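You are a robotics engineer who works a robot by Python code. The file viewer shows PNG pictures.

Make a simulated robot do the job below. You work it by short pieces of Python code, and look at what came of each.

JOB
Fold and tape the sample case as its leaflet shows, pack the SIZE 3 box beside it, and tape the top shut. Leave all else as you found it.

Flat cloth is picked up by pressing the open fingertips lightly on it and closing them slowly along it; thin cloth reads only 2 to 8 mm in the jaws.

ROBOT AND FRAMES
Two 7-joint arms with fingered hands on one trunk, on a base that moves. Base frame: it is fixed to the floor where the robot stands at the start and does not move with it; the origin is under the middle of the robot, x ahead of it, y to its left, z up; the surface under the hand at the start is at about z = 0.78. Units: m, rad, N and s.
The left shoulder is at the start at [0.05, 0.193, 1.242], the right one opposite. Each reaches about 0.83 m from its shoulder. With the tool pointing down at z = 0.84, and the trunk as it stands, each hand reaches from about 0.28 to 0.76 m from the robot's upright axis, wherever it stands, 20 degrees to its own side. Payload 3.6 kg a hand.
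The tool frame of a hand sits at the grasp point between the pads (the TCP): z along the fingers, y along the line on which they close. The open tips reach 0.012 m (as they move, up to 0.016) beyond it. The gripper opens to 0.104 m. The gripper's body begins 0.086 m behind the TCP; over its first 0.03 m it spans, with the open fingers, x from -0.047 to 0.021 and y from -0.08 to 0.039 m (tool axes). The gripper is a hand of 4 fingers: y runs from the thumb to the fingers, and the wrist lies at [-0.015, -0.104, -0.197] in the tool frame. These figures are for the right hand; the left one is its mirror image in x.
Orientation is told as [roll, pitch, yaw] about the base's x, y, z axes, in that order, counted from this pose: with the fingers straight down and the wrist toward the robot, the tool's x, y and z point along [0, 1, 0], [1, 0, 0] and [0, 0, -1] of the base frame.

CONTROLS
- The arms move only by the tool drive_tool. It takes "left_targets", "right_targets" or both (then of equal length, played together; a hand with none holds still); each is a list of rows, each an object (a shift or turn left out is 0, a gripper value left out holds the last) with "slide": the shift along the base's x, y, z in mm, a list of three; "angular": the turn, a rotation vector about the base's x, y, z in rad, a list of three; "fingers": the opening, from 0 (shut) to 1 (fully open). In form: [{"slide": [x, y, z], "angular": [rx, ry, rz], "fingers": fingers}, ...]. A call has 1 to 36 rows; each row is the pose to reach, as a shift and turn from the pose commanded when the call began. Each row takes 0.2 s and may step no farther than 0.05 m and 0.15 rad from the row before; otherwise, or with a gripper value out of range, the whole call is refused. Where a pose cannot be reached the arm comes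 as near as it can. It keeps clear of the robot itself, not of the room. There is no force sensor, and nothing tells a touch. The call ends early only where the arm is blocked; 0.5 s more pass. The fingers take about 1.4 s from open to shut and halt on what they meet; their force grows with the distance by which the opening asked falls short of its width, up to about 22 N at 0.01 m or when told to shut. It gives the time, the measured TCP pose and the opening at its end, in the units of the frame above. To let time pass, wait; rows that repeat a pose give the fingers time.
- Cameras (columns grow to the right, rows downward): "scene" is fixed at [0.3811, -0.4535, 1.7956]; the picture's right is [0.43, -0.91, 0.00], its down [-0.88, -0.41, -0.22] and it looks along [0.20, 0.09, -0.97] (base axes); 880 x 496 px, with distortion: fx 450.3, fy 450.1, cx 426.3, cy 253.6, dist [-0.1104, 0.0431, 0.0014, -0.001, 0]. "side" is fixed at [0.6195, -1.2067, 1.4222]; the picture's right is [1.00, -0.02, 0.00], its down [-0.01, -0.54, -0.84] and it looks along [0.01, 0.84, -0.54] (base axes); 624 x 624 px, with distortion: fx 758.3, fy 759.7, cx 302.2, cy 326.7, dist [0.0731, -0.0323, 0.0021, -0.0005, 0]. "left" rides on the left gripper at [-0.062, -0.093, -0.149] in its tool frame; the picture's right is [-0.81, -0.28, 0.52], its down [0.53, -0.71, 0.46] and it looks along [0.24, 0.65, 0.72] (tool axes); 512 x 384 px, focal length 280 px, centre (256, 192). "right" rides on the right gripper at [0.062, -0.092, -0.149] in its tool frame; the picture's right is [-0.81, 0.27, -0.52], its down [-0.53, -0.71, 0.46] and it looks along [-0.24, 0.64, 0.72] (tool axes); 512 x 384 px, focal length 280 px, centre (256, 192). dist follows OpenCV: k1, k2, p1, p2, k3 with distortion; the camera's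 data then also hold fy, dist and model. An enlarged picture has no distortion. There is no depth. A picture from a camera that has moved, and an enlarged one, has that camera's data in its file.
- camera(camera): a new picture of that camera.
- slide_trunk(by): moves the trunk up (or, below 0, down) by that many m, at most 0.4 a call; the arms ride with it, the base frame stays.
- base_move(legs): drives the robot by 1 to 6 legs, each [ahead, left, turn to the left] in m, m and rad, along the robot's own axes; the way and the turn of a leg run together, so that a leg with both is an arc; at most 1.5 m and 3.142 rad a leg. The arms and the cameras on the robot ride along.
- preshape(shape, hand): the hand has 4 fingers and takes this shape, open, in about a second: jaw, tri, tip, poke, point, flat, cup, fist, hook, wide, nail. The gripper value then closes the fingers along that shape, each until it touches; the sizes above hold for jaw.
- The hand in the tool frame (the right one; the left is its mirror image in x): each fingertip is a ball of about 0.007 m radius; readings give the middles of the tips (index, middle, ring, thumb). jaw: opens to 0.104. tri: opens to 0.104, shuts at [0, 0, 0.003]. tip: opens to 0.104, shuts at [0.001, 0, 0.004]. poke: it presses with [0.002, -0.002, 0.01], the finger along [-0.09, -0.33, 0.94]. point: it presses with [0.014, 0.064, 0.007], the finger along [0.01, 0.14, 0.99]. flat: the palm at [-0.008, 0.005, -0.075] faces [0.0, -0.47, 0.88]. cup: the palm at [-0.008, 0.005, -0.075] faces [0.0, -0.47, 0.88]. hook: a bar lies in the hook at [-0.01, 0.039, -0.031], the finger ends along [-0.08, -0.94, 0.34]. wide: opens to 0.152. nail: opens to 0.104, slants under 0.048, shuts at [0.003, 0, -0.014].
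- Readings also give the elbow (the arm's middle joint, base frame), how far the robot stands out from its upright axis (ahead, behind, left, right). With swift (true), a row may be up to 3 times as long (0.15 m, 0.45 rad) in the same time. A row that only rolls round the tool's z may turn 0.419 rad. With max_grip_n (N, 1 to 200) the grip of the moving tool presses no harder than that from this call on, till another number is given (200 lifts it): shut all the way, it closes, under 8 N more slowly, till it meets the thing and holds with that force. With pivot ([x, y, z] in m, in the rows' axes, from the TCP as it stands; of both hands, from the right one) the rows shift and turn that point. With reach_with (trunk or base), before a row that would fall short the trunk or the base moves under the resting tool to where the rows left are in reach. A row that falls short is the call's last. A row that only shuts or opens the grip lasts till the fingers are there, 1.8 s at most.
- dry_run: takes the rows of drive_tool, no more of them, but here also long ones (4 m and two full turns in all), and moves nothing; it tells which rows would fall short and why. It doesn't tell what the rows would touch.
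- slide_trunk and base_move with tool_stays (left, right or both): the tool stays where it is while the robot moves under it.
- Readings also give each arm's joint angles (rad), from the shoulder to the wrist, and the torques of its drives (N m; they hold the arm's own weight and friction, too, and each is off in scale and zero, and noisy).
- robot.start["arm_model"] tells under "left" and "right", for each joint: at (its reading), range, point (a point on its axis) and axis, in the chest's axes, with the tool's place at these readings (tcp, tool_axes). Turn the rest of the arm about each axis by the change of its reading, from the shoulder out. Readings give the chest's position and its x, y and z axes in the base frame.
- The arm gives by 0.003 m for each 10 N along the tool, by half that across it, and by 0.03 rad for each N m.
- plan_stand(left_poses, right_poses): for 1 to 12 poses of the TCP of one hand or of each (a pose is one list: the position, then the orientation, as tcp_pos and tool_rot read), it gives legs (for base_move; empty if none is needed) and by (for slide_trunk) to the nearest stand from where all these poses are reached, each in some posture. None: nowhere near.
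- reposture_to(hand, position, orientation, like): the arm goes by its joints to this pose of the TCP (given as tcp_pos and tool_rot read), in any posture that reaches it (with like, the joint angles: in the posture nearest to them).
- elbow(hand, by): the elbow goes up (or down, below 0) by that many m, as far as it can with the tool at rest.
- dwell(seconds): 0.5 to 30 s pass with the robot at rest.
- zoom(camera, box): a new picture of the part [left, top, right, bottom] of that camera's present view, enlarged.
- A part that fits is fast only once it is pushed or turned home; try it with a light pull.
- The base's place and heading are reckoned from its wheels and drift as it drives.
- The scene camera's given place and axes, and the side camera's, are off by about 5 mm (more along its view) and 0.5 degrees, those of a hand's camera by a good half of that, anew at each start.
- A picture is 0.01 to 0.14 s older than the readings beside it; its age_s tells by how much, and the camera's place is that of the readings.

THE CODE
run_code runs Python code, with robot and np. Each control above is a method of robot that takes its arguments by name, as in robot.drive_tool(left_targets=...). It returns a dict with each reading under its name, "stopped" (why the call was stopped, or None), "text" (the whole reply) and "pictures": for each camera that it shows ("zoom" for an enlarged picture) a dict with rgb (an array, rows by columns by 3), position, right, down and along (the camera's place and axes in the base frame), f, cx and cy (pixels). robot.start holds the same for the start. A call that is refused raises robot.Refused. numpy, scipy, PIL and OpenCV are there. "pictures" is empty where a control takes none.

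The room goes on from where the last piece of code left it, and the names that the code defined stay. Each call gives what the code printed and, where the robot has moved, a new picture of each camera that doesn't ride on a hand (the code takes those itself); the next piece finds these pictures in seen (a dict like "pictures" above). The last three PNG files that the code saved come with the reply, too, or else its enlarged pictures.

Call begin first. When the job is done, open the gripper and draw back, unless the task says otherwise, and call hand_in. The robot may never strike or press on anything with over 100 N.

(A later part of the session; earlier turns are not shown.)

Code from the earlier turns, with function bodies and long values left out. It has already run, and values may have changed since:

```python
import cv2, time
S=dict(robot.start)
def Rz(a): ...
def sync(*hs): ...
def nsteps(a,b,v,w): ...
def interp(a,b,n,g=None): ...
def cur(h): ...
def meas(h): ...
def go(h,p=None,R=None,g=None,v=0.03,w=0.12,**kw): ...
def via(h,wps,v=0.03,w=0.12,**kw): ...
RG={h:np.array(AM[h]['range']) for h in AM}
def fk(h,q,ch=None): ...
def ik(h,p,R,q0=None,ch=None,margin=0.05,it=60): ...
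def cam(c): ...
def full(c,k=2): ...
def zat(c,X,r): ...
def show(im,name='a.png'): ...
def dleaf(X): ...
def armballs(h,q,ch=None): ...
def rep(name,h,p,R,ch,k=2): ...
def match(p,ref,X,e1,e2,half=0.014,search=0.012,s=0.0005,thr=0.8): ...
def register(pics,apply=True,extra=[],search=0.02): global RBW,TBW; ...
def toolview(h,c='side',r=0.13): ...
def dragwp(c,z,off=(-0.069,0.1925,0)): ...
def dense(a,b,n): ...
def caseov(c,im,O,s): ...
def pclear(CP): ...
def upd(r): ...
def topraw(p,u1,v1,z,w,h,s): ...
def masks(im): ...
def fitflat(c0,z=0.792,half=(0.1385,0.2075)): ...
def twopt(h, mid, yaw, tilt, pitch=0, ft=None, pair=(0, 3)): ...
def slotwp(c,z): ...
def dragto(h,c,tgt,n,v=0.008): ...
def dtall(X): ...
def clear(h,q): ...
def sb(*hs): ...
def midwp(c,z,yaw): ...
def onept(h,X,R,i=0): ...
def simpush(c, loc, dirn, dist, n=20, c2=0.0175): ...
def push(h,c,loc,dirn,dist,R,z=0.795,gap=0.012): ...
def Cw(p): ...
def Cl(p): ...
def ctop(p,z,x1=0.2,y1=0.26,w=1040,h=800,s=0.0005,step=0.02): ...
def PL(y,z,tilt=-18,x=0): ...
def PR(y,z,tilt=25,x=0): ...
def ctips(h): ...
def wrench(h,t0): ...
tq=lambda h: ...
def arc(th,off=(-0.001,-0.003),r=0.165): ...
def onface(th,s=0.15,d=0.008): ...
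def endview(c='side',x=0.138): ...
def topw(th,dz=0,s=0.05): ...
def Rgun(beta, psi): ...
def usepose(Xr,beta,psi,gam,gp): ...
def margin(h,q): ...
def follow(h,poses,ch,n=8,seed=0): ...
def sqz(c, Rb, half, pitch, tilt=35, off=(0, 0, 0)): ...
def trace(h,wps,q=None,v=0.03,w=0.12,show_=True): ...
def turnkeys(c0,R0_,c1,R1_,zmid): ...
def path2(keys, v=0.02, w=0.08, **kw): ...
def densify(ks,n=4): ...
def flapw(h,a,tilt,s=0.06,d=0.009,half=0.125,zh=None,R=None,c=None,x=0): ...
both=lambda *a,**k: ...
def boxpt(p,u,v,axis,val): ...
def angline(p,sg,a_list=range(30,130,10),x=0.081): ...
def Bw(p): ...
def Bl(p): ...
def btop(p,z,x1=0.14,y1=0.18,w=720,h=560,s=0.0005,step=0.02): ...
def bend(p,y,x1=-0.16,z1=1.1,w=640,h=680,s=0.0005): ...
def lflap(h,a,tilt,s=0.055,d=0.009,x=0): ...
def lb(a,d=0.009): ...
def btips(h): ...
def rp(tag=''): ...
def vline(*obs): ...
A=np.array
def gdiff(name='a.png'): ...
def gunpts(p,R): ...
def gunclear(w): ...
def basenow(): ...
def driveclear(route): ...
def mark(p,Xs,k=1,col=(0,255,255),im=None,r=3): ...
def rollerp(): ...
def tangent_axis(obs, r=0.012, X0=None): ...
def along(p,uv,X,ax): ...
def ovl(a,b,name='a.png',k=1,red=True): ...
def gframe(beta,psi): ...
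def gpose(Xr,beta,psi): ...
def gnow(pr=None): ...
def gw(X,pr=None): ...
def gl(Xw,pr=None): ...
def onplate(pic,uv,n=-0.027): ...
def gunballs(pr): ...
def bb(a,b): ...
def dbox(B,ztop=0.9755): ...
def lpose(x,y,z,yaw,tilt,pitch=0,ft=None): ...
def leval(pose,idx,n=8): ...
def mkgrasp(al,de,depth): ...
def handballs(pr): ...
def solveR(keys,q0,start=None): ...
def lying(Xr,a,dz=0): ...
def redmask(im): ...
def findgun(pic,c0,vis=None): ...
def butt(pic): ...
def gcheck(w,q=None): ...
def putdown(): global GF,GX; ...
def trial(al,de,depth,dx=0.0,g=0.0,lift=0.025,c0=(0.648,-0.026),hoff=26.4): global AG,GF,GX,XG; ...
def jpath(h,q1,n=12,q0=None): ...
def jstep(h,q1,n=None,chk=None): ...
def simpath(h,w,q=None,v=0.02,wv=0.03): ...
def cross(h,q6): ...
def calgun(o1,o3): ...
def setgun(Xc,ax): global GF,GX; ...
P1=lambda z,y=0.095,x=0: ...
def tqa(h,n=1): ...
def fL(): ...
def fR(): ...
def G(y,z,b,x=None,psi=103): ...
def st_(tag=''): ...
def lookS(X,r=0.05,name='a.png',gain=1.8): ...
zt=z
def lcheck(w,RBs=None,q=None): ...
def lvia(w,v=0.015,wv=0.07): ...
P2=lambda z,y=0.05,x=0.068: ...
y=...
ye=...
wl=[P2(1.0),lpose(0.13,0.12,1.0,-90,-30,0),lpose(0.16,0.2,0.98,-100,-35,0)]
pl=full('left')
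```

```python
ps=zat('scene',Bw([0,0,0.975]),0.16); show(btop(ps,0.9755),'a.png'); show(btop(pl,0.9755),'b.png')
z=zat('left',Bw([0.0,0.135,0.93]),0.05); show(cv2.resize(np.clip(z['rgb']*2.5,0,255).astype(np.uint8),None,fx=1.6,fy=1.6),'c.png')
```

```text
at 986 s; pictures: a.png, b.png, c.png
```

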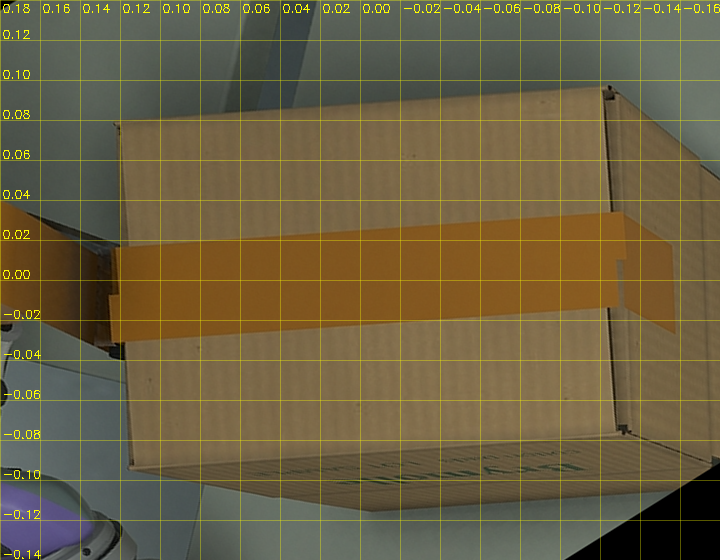

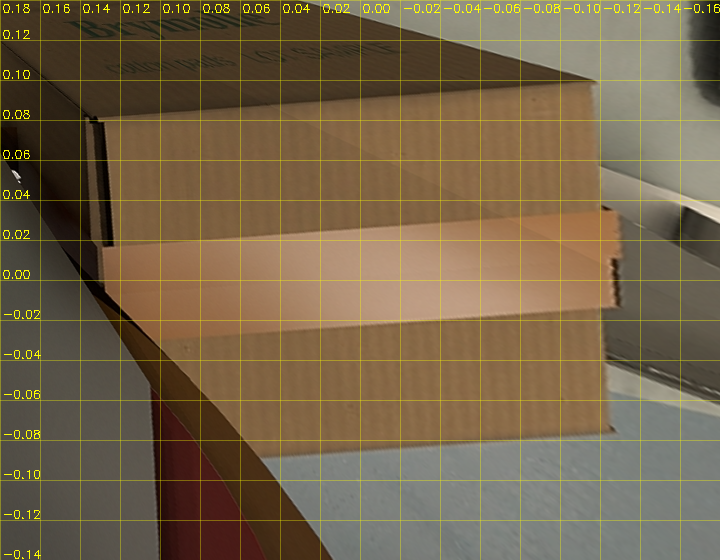

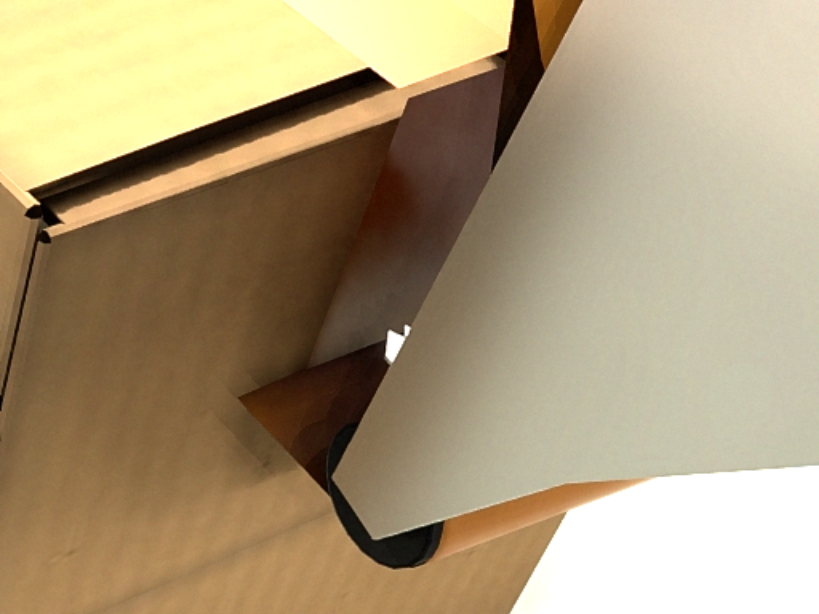

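```python
def lookL(X,r=0.05,gain=2.5): 
    z=zat('left',Bw(X),r); return np.clip(z['rgb']*gain,0,255).astype(np.uint8)
ims=[]
for y,z,b in ((0.145,0.906,72),(0.137,0.906,76),(0.136,0.906,81),(0.136,0.906,85)):
    go('right',*G(y,z,b,-0.005,105.5),v=0.004,w=0.03); st_((y,z,b)); ims.append(lookL([0,0.13,0.925],0.045))
show(np.vstack([np.hstack(ims[:2]),np.hstack(ims[2:])]),'a.png')
```

```text
(0.145, 0.906, 72) (array([-0.005 ,  0.1439,  0.9067]), 'beta', np.float64(72.1)) R [0.6 0.1 0.6] L [ 1.1 -3.  -0.4] (180, 64)
(0.137, 0.906, 76) (array([-0.0046,  0.1371,  0.9057]), 'beta', np.float64(76.2)) R [-0.2  0.4  0.7] L [ 1.2 -3.  -0.3] (181, 64)
(0.136, 0.906, 81) (array([-0.0053,  0.1331,  0.9081]), 'beta', np.float64(81.2)) R [0.8 0.4 1.3] L [ 1.3 -3.  -0.3] (182, 64)
(0.136, 0.906, 85) (array([-0.0057,  0.1347,  0.9069]), 'beta', np.float64(85.3)) R [ 0.5 -0.5  1.7] L [ 1.1 -3.  -0.2] (182, 64)
at 991 s; pictures: scene, side, a.png
```

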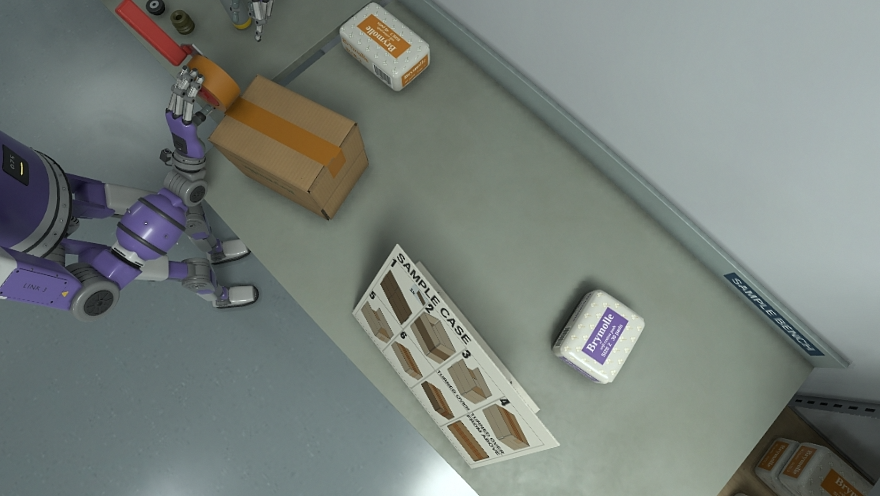

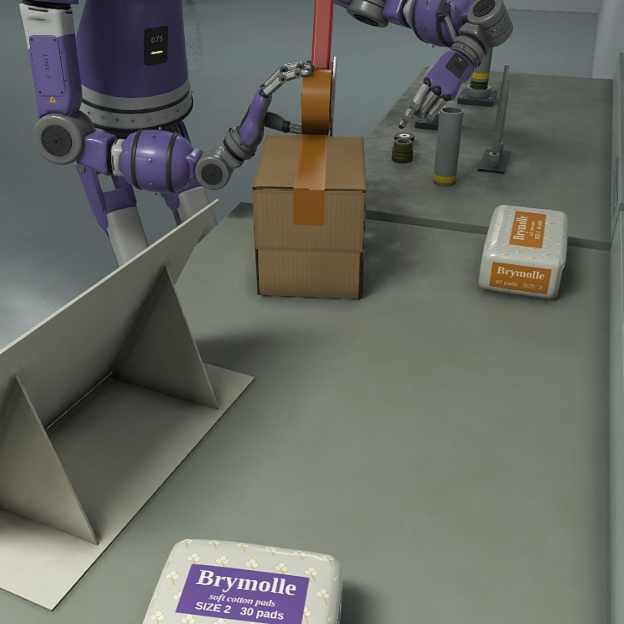

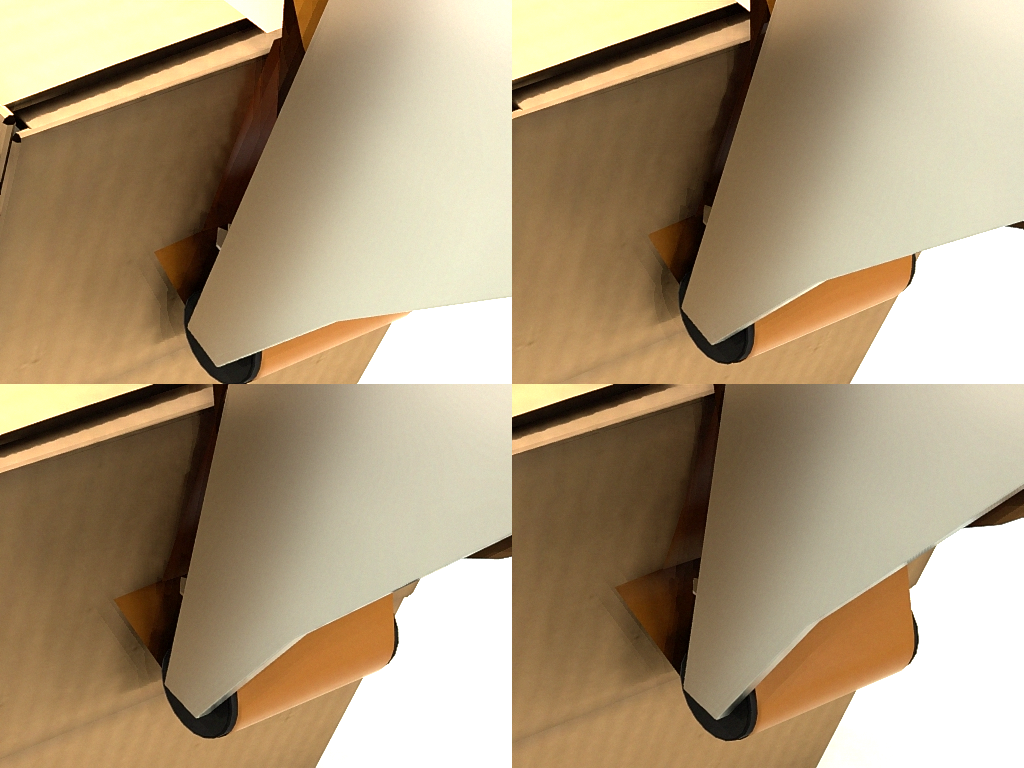

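```python
go('right',*G(0.140,0.908,72,-0.005,105.5),v=0.004,w=0.04); go('right',*G(0.140,0.924,74,-0.005,105.5),v=0.004,w=0.04); st_()
ps=zat('scene',Bw([0,0,0.975]),0.16); show(btop(ps,0.9755),'a.png'); show(cv2.resize(lookL([0,0.12,0.93],0.06),None,fx=1.5,fy=1.5),'b.png')
```

```text
(array([-0.0055,  0.1385,  0.9245]), 'beta', np.float64(74.0)) R [1.4 0.4 1.4] L [ 1.2 -2.9 -0.1] (183, 63)
at 994 s; pictures: scene, side, a.png, b.png
```

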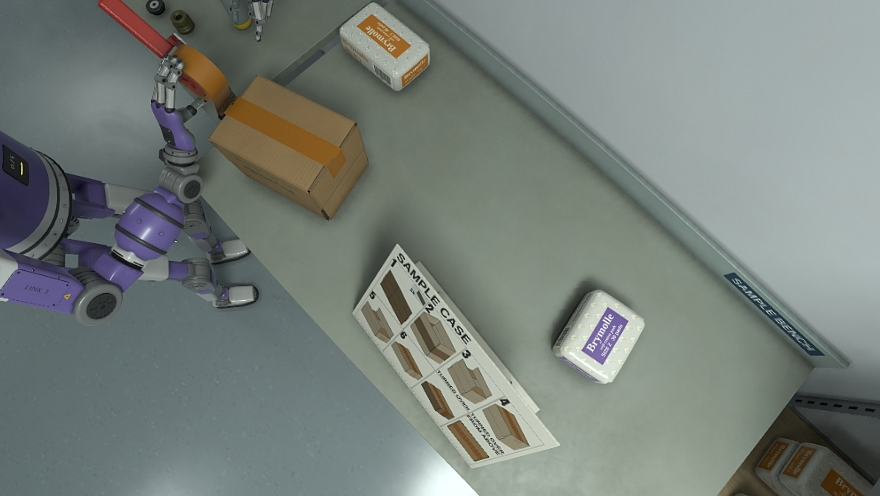

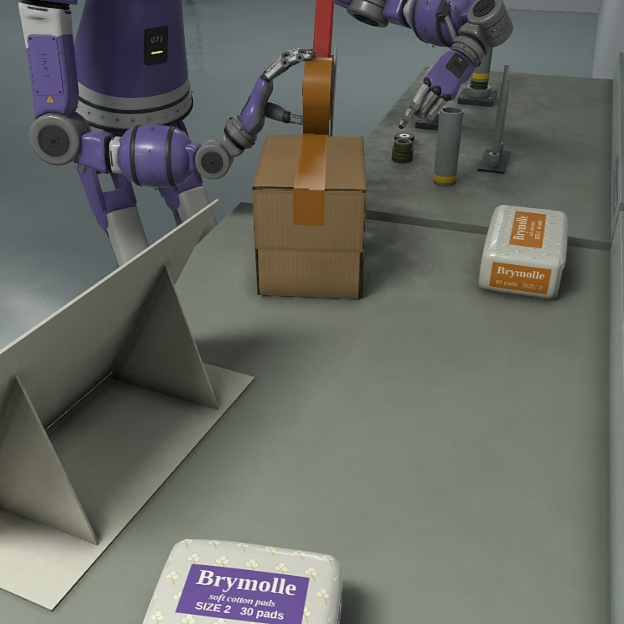

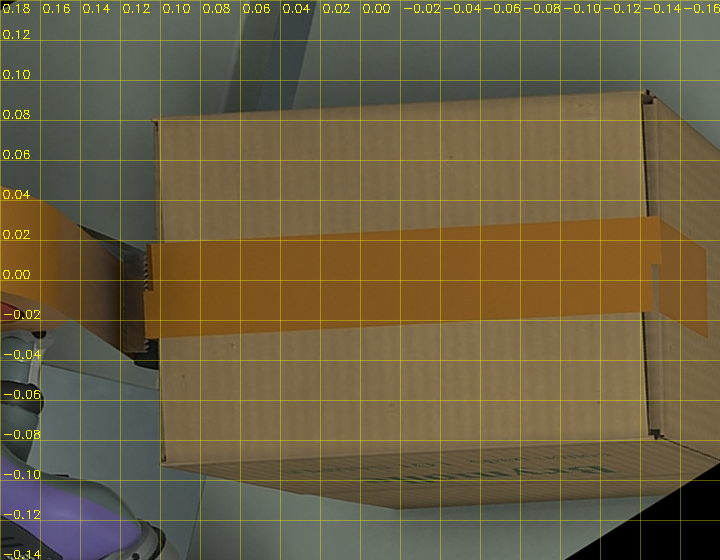

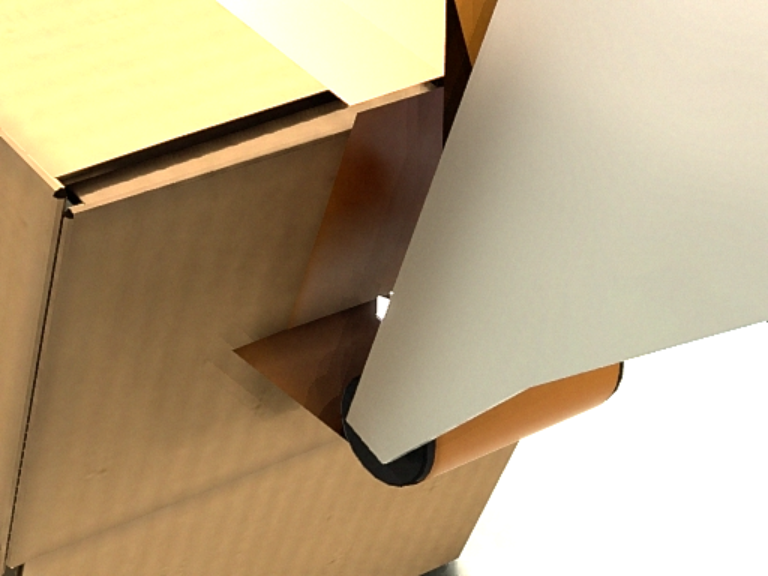

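```python
ims=[]
for y,z,b in ((0.122,0.926,75),(0.117,0.926,78),(0.116,0.926,82),(0.117,0.926,86),(0.119,0.926,90),(0.121,0.926,94)):
    go('right',*G(y,z,b,-0.004,105),v=0.003,w=0.03); st_((y,z,b)); ims.append(lookL([0,0.11,0.935],0.045))
show(np.vstack([np.hstack(ims[:3]),np.hstack(ims[3:])]),'a.png')
```

```text
(0.122, 0.926, 75) (array([-0.0037,  0.1198,  0.9262]), 'beta', np.float64(74.9)) R [1.3 0.8 1.1] L [ 1.1 -3.  -0.3] (182, 64)
(0.117, 0.926, 78) (array([-0.0046,  0.1152,  0.926 ]), 'beta', np.float64(77.9)) R [0.6 0.6 0.7] L [ 1.1 -2.8 -0.2] (182, 63)
(0.116, 0.926, 82) (array([-0.0048,  0.1148,  0.9243]), 'beta', np.float64(82.2)) R [0.1 0.1 0.4] L [ 1.1 -3.  -0.2] (182, 64)
(0.117, 0.926, 86) (array([-0.0039,  0.1145,  0.9271]), 'beta', np.float64(85.9)) R [-1.  -0.   0.1] L [ 1.1 -3.  -0.3] (182, 64)
(0.119, 0.926, 90) (array([-0.0032,  0.1171,  0.9266]), 'beta', np.float64(90.1)) R [ 0.7 -0.3  1.1] L [ 1.1 -3.  -0.2] (182, 65)
(0.121, 0.926, 94) (array([-0.0042,  0.119 ,  0.9263]), 'beta', np.float64(94.0)) R [ 0.6 -0.4  1.2] L [ 1.1 -3.1 -0.4] (182, 65)
at 1001 s; pictures: scene, side, a.png
```

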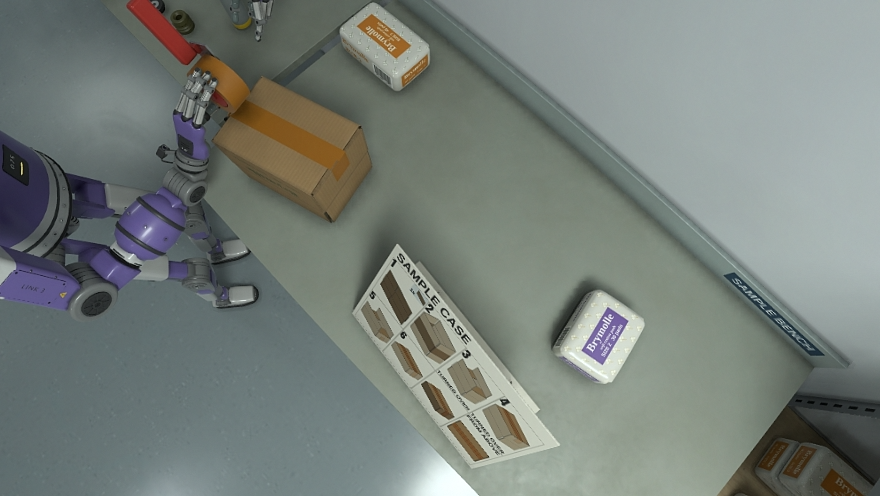

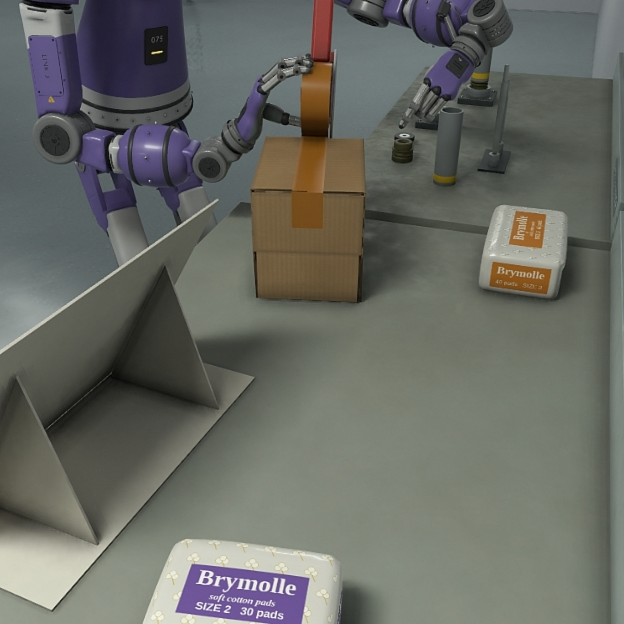

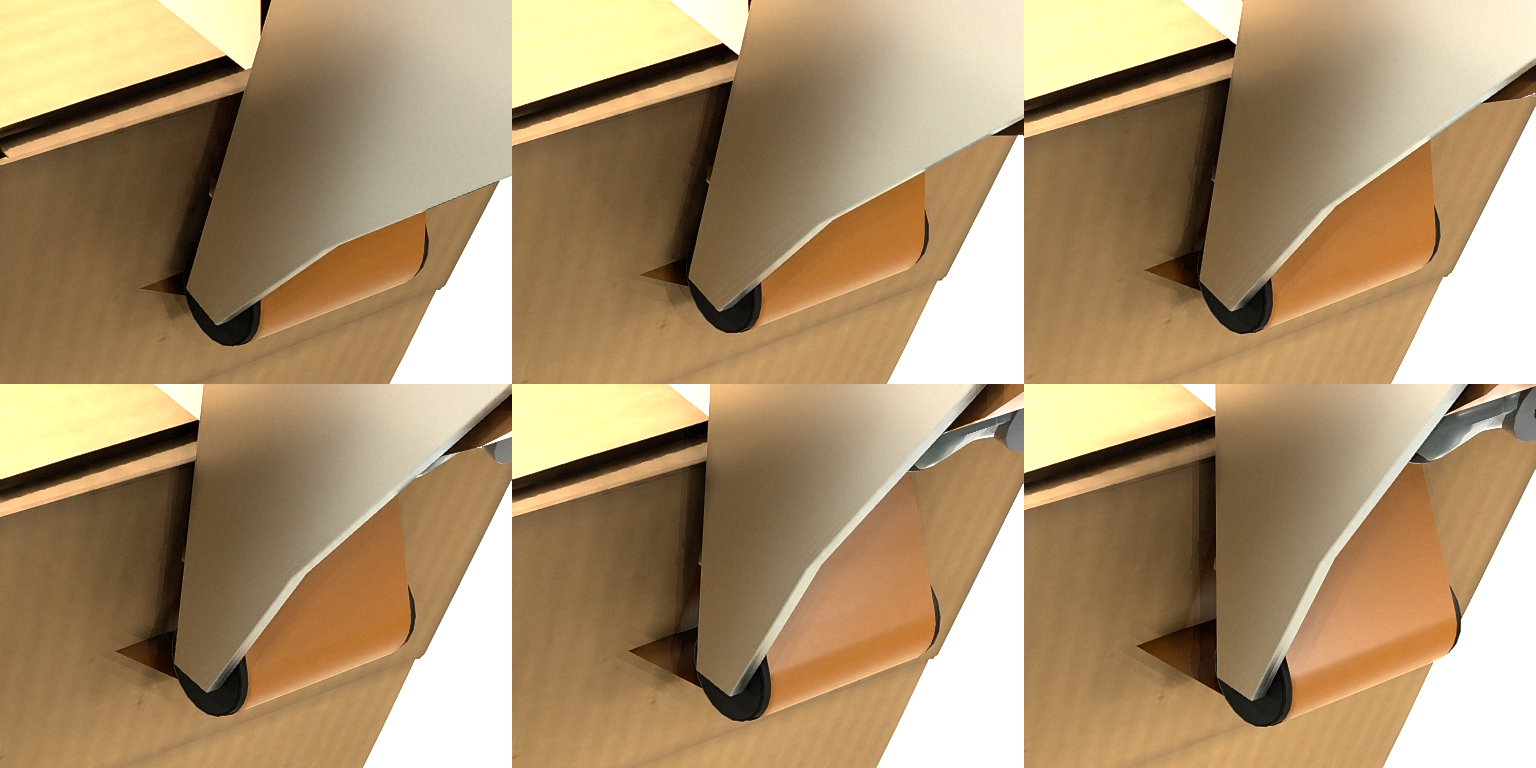

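```python
ims=[]; ks=((0.14,0.92,92),(0.17,0.91,100),(0.20,0.90,112))
gcheck([G(y,z,b,-0.004,105) for y,z,b in ks])
for y,z,b in ks:
    go('right',*G(y,z,b,-0.004,105),v=0.006,w=0.05); st_((y,z,b)); ims.append(lookL([0,0.14,0.93],0.08,2))
show(np.hstack(ims),'a.png')
```

```text
[ 0.31  0.15 -0.75  1.66  0.2   0.78  0.08] 0.0 gun:leaf,box,bench arm:leaf,box left [ 0.432 -0.014  0.128  0.337 -0.008  0.117]
[ 0.25  0.08 -0.75  1.64  0.24  0.8   0.09] 0.0 gun:leaf,box,bench arm:leaf,box left [ 0.452 -0.018  0.118  0.322 -0.001  0.115]
[ 0.18  0.01 -0.75  1.6   0.32  0.81  0.13] 0.0 gun:leaf,box,bench arm:leaf,box left [ 0.461 -0.02   0.107  0.311 -0.002  0.114]
(0.14, 0.92, 92) (array([-0.0036,  0.1391,  0.9208]), 'beta', np.float64(92.3)) R [ 1.5 -2.   0.8] L [ 1.1 -3.  -0.3] (182, 66)
(0.17, 0.91, 100) (array([-0.0038,  0.1689,  0.9103]), 'beta', np.float64(99.9)) R [ 0.7 -3.6  0.3] L [ 1.5 -2.9 -0.1] (181, 67)
(0.2, 0.9, 112) (array([-0.0043,  0.1981,  0.9003]), 'beta', np.float64(112.1)) R [ 1.9 -5.4 -0.3] L [ 1.  -3.  -0.3] (180, 69)
at 1005 s; pictures: scene, side, a.png
```

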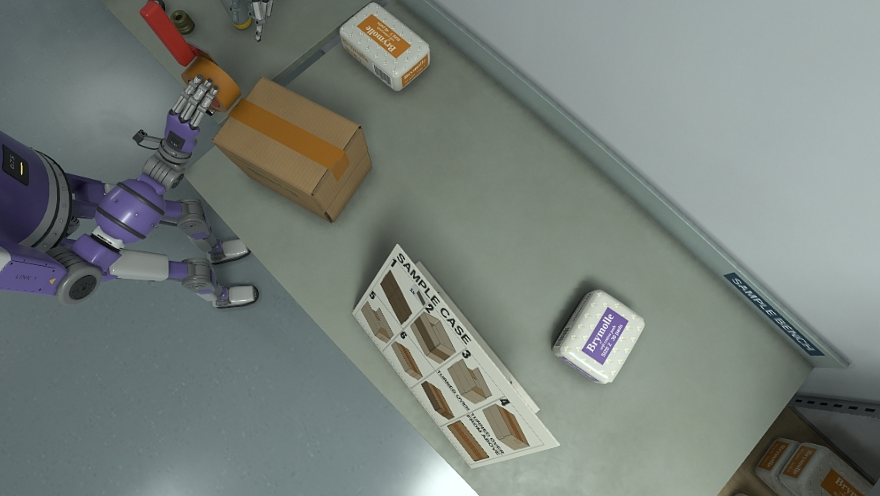

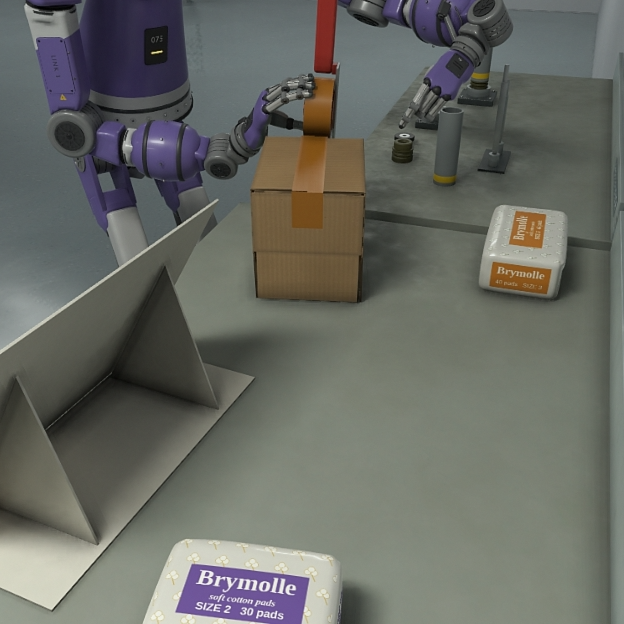

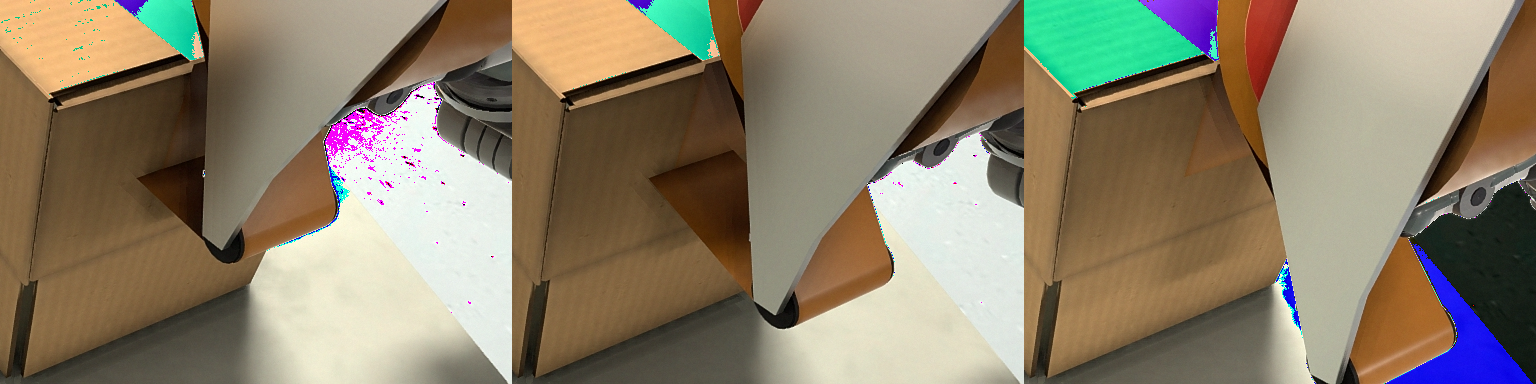

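```python
def lookL(X,r=0.05,gain=2.5): 
    z=zat('left',Bw(X),r); return np.clip(z['rgb'].astype(float)*gain,0,255).astype(np.uint8)
w=[G(0.19,0.94,92),G(0.18,1.03,88),G(0.0,1.04,88),G(-0.235,1.04,88)]; gcheck(w)
via('right',w,v=0.02,w=0.06); st_(); sb('right')
pl=full('left'); show(np.clip(pl['rgb']*1.5,0,255).astype(np.uint8),'a.png'); show(np.clip(bend(pl,0.098)*2.0,0,255).astype(np.uint8),'b.png'); show(zat('side',gw([0.03,0,0]),0.09),'c.png')
```

```text
[ 0.26  0.09 -0.84  1.74  0.25  0.73 -0.12] 0.0 gun:leaf,box,bench arm:leaf,box left [ 0.471 -0.014  0.114  0.308  0.003  0.108]
[ 0.28  0.07 -0.81  2.02  0.25  0.41 -0.18] 0.0 gun:leaf,box,bench arm:leaf,box left [0.5   0.041 0.165 0.313 0.037 0.109]
[ 0.57  0.36 -0.59  1.88  0.43  0.48  0.14] 0.0 gun:leaf,box,bench arm:leaf,box left [0.338 0.018 0.239 0.311 0.047 0.122]
[ 1.08  0.53 -0.71  1.07  0.42  0.92  0.69] 0.0 gun:leaf,box,bench arm:leaf,box left [0.134 0.025 0.248 0.095 0.052 0.189]
 (array([-0.0031, -0.2363,  1.0412]), 'beta', np.float64(88.1)) R [-1.2  9.3 -7.2] L [ 1.3 -2.8 -0.2] (181, 68)
right p [0.6483 0.0228 1.1594] err mm [-0.5 -1.8  1.2] rot err [ 0.1  0.1 -0.1] open 0.0985 q [1.072, 0.527, -0.689, 1.065, 0.394, 0.911, 0.705] el [0.204 0.089 1.066]
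t 1012.2 base [0.167 0.501] -31.7 chest [0.188 0.489 1.263] bow 18.7 trunk [-0.481, 0.055]
clearance L,R 0.136 0.095
at 1012 s; pictures: scene, side, a.png, b.png, c.png
```

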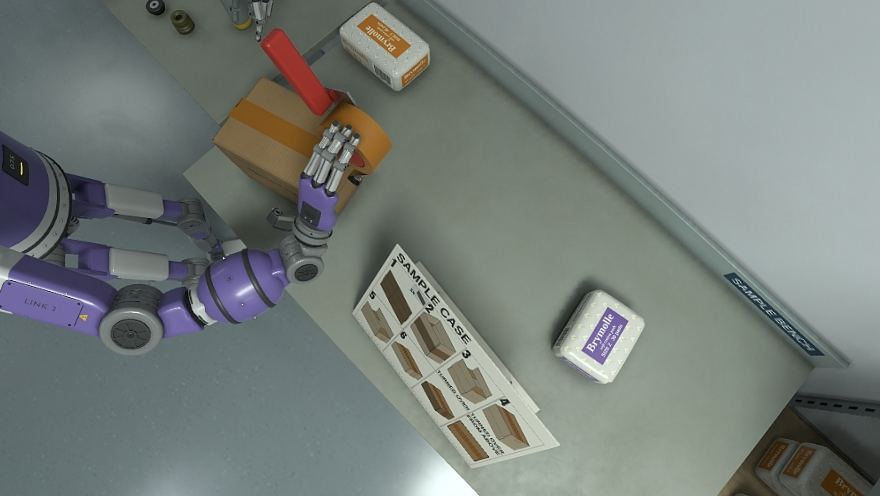

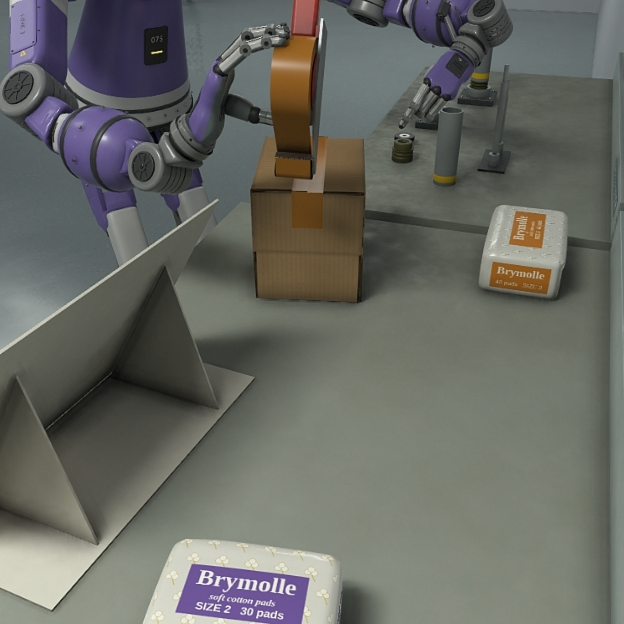

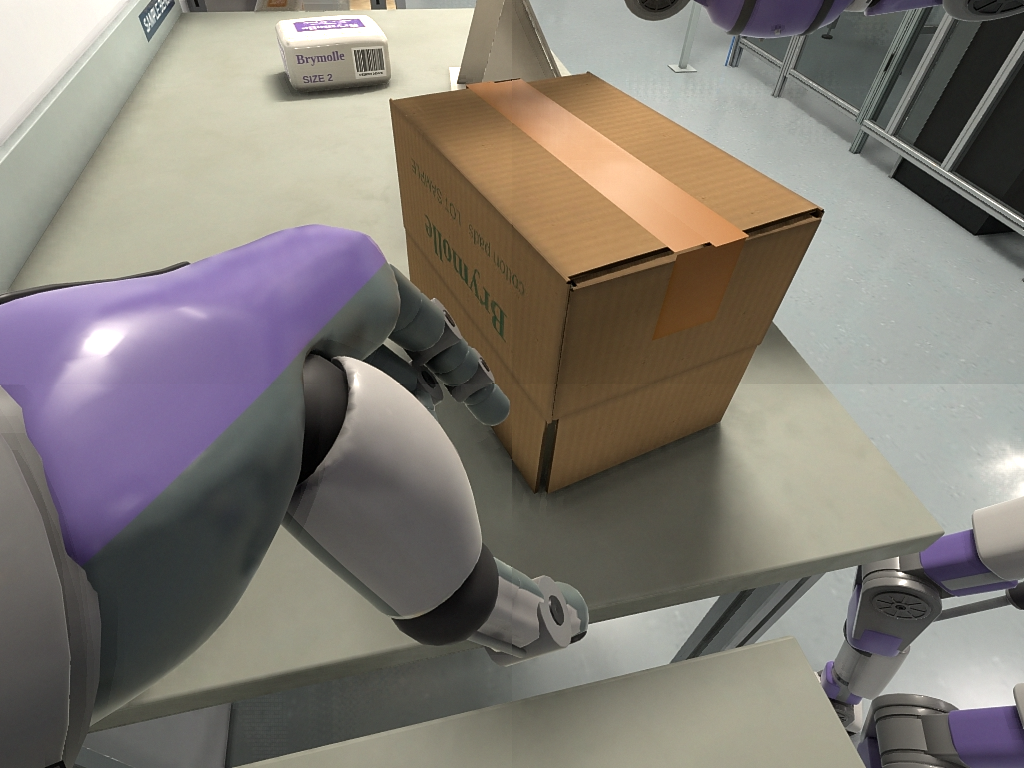

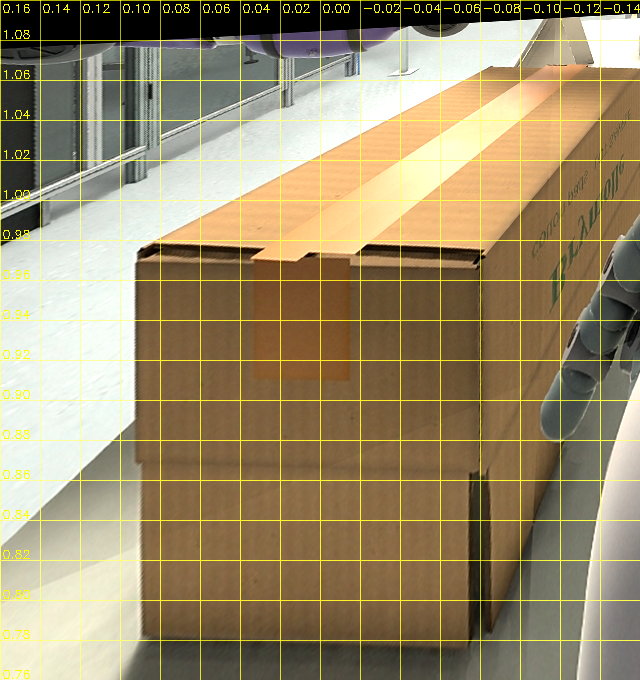

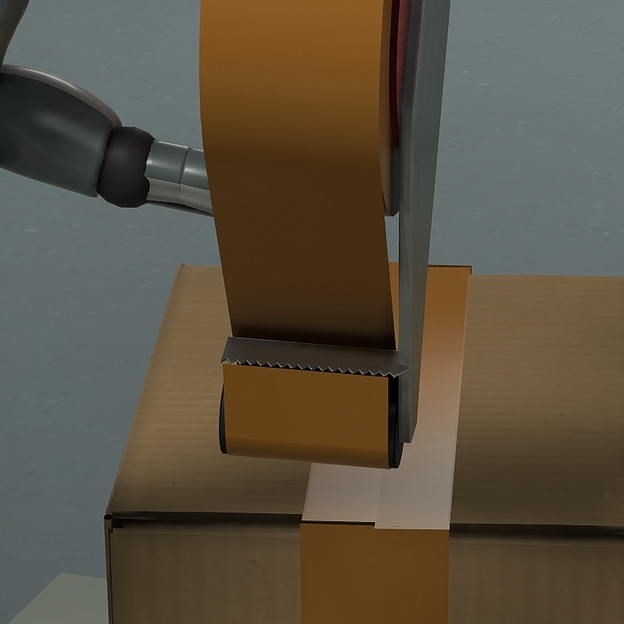

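```python
lvia([lpose(0.16,0.22,1.10,-70,-28,0)],0.025)
w=[G(-0.235,0.97,100,0.003,104),G(-0.19,0.89,118,0.003,104)]; gcheck(w); via('right',w,v=0.02,w=0.06)
go('right',*G(-0.112,0.89,118,0.002,104),v=0.005); st_(); go('right',*G(-0.19,0.89,115,0.002,104),v=0.015)
w=[gpose(Bw([0.0,-0.205,1.0]),88,103)]; via('right',w,v=0.02,w=0.06); sb('right')
ps=zat('scene',Bw([0,0,0.975]),0.16); show(btop(ps,0.9755),'a.png')
```

```text
[ 1.09  0.4  -0.72  0.74  0.43  1.06  0.84] 0.0 gun:leaf,box,bench arm:leaf,box left [0.096 0.093 0.178 0.065 0.039 0.275]
[ 1.01  0.27 -0.7   0.54  0.53  1.09  0.95] 0.0 gun:leaf,box,bench arm:leaf,box left [0.093 0.051 0.098 0.064 0.029 0.275]
 (array([ 0.0025, -0.1138,  0.8913]), 'beta', np.float64(117.9)) R [-3.8  6.3 -4. ] L [-2.5 -2.1  1.3] (175, 70)
right p [0.6452 0.0534 1.1195] err mm [ 1.2 -0.9  1.3] rot err [ 0.   0.1 -0.1] open 0.099 q [0.981, 0.485, -0.679, 1.087, 0.379, 0.951, 0.634] el [0.199 0.104 1.046]
t 1023.5 base [0.167 0.501] -31.7 chest [0.189 0.488 1.262] bow 18.7 trunk [-0.481, 0.055]
clearance L,R 0.213 0.104
at 1024 s; pictures: scene, side, a.png
```

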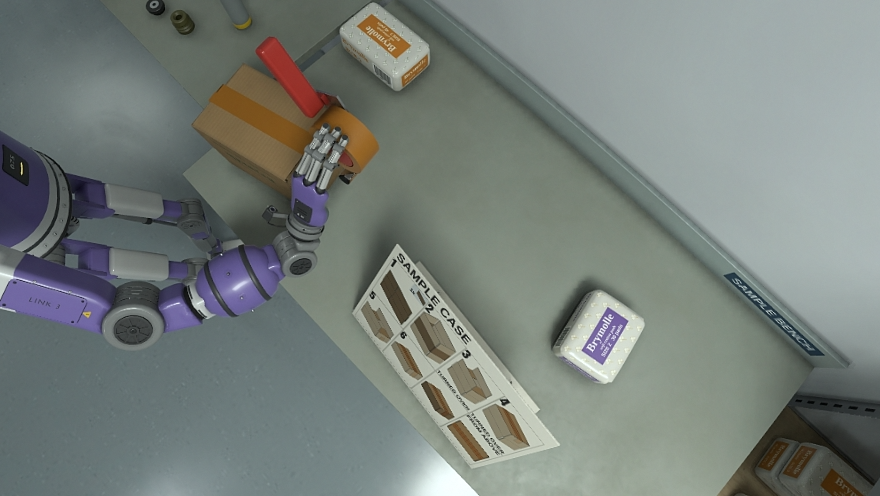

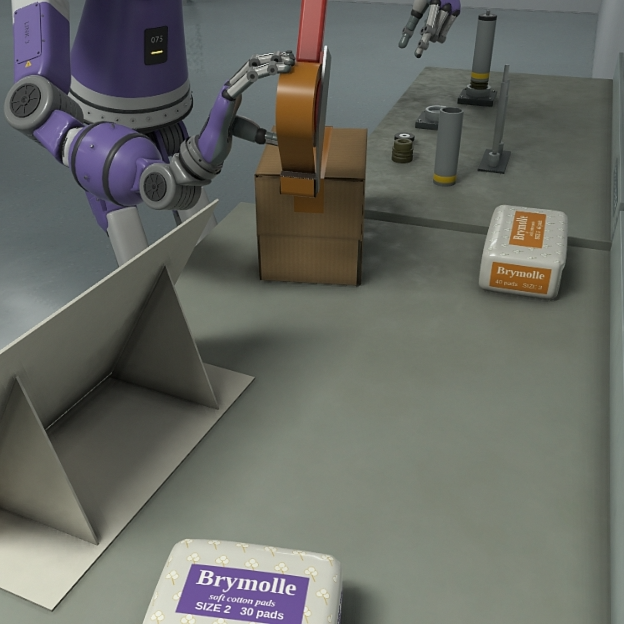

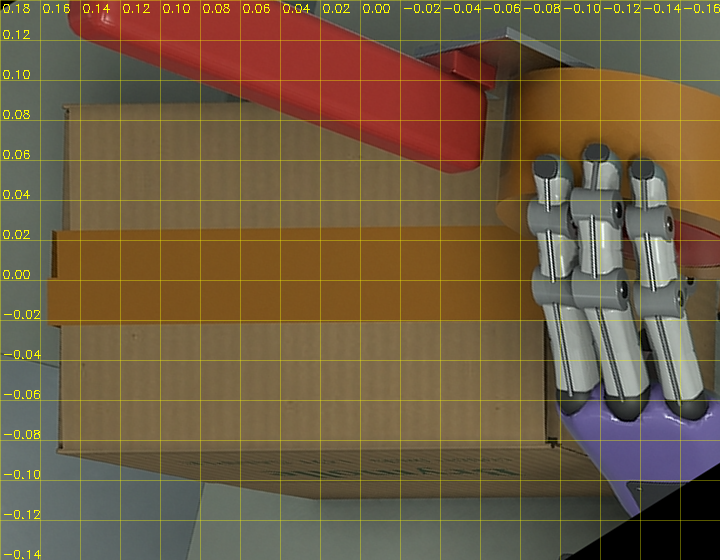

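```python
cB=Bw([0.003,0.026,0]); RBx=Rz(13.6); print(cB)
go('right',*gpose(Bw([-0.003,-0.231,1.065]),88,103),v=0.02)
r=upd(robot.slide_trunk(by=-0.066)); upd(robot.dwell(seconds=0.7)); sync(); sb('left','right')
pm=fk('right',A([1.182,0.328,-0.159,1.314,0.829,0.25,-0.323]))[:2]; print(pm[0],simpath('right',[pm])); gcheck([pm])
```

```text
[0.6039 0.2728 0.    ]
left p [0.7166 0.4976 1.0382] err mm [0. 0. 0.] rot err [0. 0. 0.] open 0.0649 q [1.035, 1.213, -0.246, 1.796, 1.806, -1.316, 0.089] el [0.548 0.83  1.1  ]
right p [0.6477 0.053  1.1184] err mm [0. 0. 0.] rot err [0. 0. 0.] open 0.0991 q [1.042, 0.538, -0.499, 1.426, 0.304, 0.674, 0.688] el [0.189 0.086 0.965]
t 1026.8 base [0.167 0.501] -31.7 chest [0.211 0.476 1.193] bow 27.0 trunk [-0.415, 0.121]
clearance L,R 0.165 0.104
[ 0.6689 -0.1254  1.1747] (array([ 1.1728,  0.2177, -0.0039,  1.3141,  0.2153,  0.1886,  0.1555]), np.float64(0.025320478708199146))
[ 1.17  0.22 -0.01  1.31  0.22  0.19  0.15] 0.0 gun:leaf,box,bench arm:leaf,box left [0.036 0.11  0.213 0.066 0.04  0.275]
at 1027 s; pictures: scene, side
```

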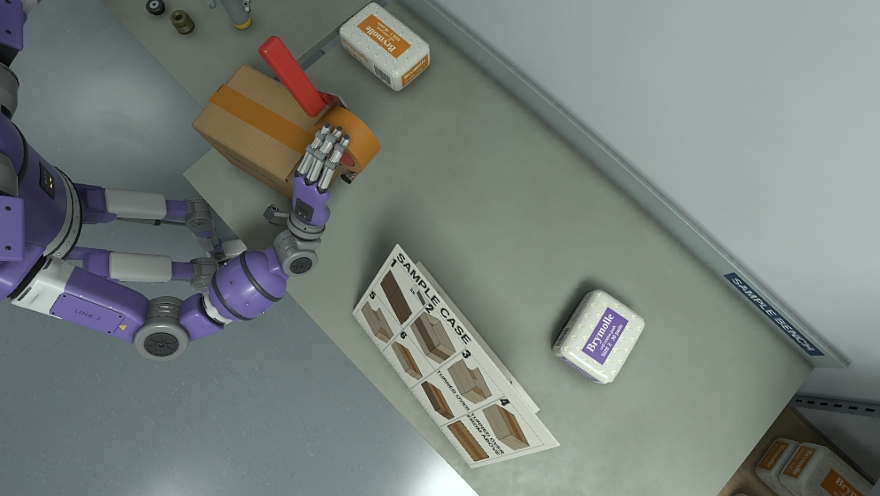

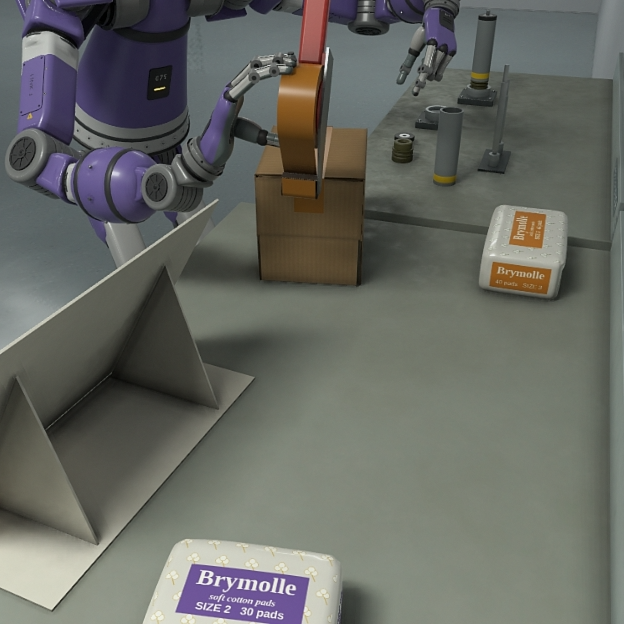

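```python
AG=6.0; XG=A([0.645,-0.022])-0.121*A([np.cos(np.radians(AG)),np.sin(np.radians(AG))])
def evalpath(w,q=None,step=(0.02,0.05),zt=0.9755):
    q=A(S['right_joint angles'] if q is None else q); a=fk('right',q)[:2]; m=[9]*5; st_=0; e_=0; mg=9; i=0
    for b in w:
        for p,R,_ in interp(a,b,nsteps(a,b,*step)):
            q1,e=ik('right',p,R,q,margin=0.03); st_=max(st_,np.abs(q1-q).max()); q=q1; e_=max(e_,e); mg=min(mg,np.minimum(q-RG['right'][:,0],RG['right'][:,1]-q).min()); i+=1
            if i%3==0:
                Gb=gunballs((p,R)); Ar=np.vstack([armballs('right',q)[:10],handballs((p,R))])
                m=np.minimum(m,[(dleaf(Gb[:,:3])-Gb[:,3]).min(),dbox(Gb,zt)[0],(Gb[:,2]-Gb[:,3]).min()-0.7805,clear('right',q),dbox(Ar,zt)[0]])
        a=b
    return q.round(2),round(st_,2),round(e_,3),round(mg,2),np.round(m,3)
pe=lying(XG,AG,0.07); c0=cur('right'); res_=[]
for yw_ in (-35,-25,-15,0):
    for dv in (0.0,-0.03):
        m_=interp(c0,pe,2)[0]; mid=(m_[0]+[0.03,dv,0.03],Rz(yw_)@m_[1]); r_2=evalpath([mid,pe]); res_.append((mid,r_2)); print(yw_,dv,r_2)
```

```text
-35 0.0 (array([ 1.29,  0.46, -0.45,  1.24,  0.89, -1.14, -0.31]), np.float64(0.07), 0.0, np.float64(0.5), array([0.08 , 0.073, 0.077, 0.061, 0.049]))
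-35 -0.03 (array([ 1.31,  0.5 , -0.52,  1.24,  0.93, -1.1 , -0.28]), np.float64(0.07), 0.0, np.float64(0.59), array([0.077, 0.079, 0.077, 0.058, 0.05 ]))
-25 0.0 (array([ 1.41,  0.6 , -0.77,  1.24,  1.08, -0.98, -0.19]), np.float64(0.07), 0.0, np.float64(0.72), array([0.075, 0.071, 0.074, 0.057, 0.051]))
-25 -0.03 (array([ 1.45,  0.64, -0.87,  1.24,  1.13, -0.93, -0.16]), np.float64(0.07), 0.0, np.float64(0.79), array([0.073, 0.072, 0.074, 0.055, 0.053]))
-15 0.0 (array([ 1.63,  0.72, -1.22,  1.24,  1.32, -0.77, -0.08]), np.float64(0.07), 0.0, np.float64(0.8), array([0.074, 0.07 , 0.075, 0.056, 0.055]))
-15 -0.03 (array([ 1.76,  0.74, -1.45,  1.24,  1.43, -0.66, -0.05]), np.float64(0.08), 0.0, np.float64(0.88), array([0.072, 0.071, 0.075, 0.055, 0.057]))
0 0.0 (array([ 2.31,  0.54, -2.53,  1.24, -0.41,  0.19,  2.48]), np.float64(0.43), 0.0, np.float64(0.03), array([0.074, 0.062, 0.079, 0.056, 0.06 ]))
0 -0.03 (array([ 2.31,  0.54, -2.53,  1.24, -0.41,  0.19,  2.47]), np.float64(0.29), 0.0, np.float64(0.03), array([0.07 , 0.069, 0.079, 0.051, 0.063]))
at 1027 s; pictures: none, as the robot has not moved
```

```python
via('right',[res_[0][0],pe],v=0.025,w=0.09); sb('right'); print(butt(cam('right')))
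go('right',*lying(XG,AG,0.02),v=0.015); tR=tq('right')
for dz in (0.008,0.004,0.001,-0.002):
    go('right',*lying(XG,AG,dz),v=0.004); f=fR(); print(dz,f,butt(cam('right')))
    if f[2]>4.5: break
show(zat('side',meas('right')[0]+[0.02,0,0],0.15),'a.png')
```

```text
right p [ 0.6402 -0.0176  0.8882] err mm [-1.7 -0.3 -1.3] rot err [ 0.3 -0.1  0.2] open 0.0988 q [1.332, 0.518, -0.567, 1.23, 0.974, -1.08, -0.274] el [0.245 0.065 1.018]
t 1032.0 base [0.167 0.501] -31.7 chest [0.211 0.476 1.192] bow 27.0 trunk [-0.415, 0.121]
clearance L,R 0.165 0.052
(178, 76)
0.008 [-1.1 -0.1  2.3] (180, 73)
0.004 [-0.4 -0.7  4.2] (181, 66)
0.001 [-0.4 -0.9  6.5] (182, 64)
at 1035 s; pictures: scene, side, a.png
```

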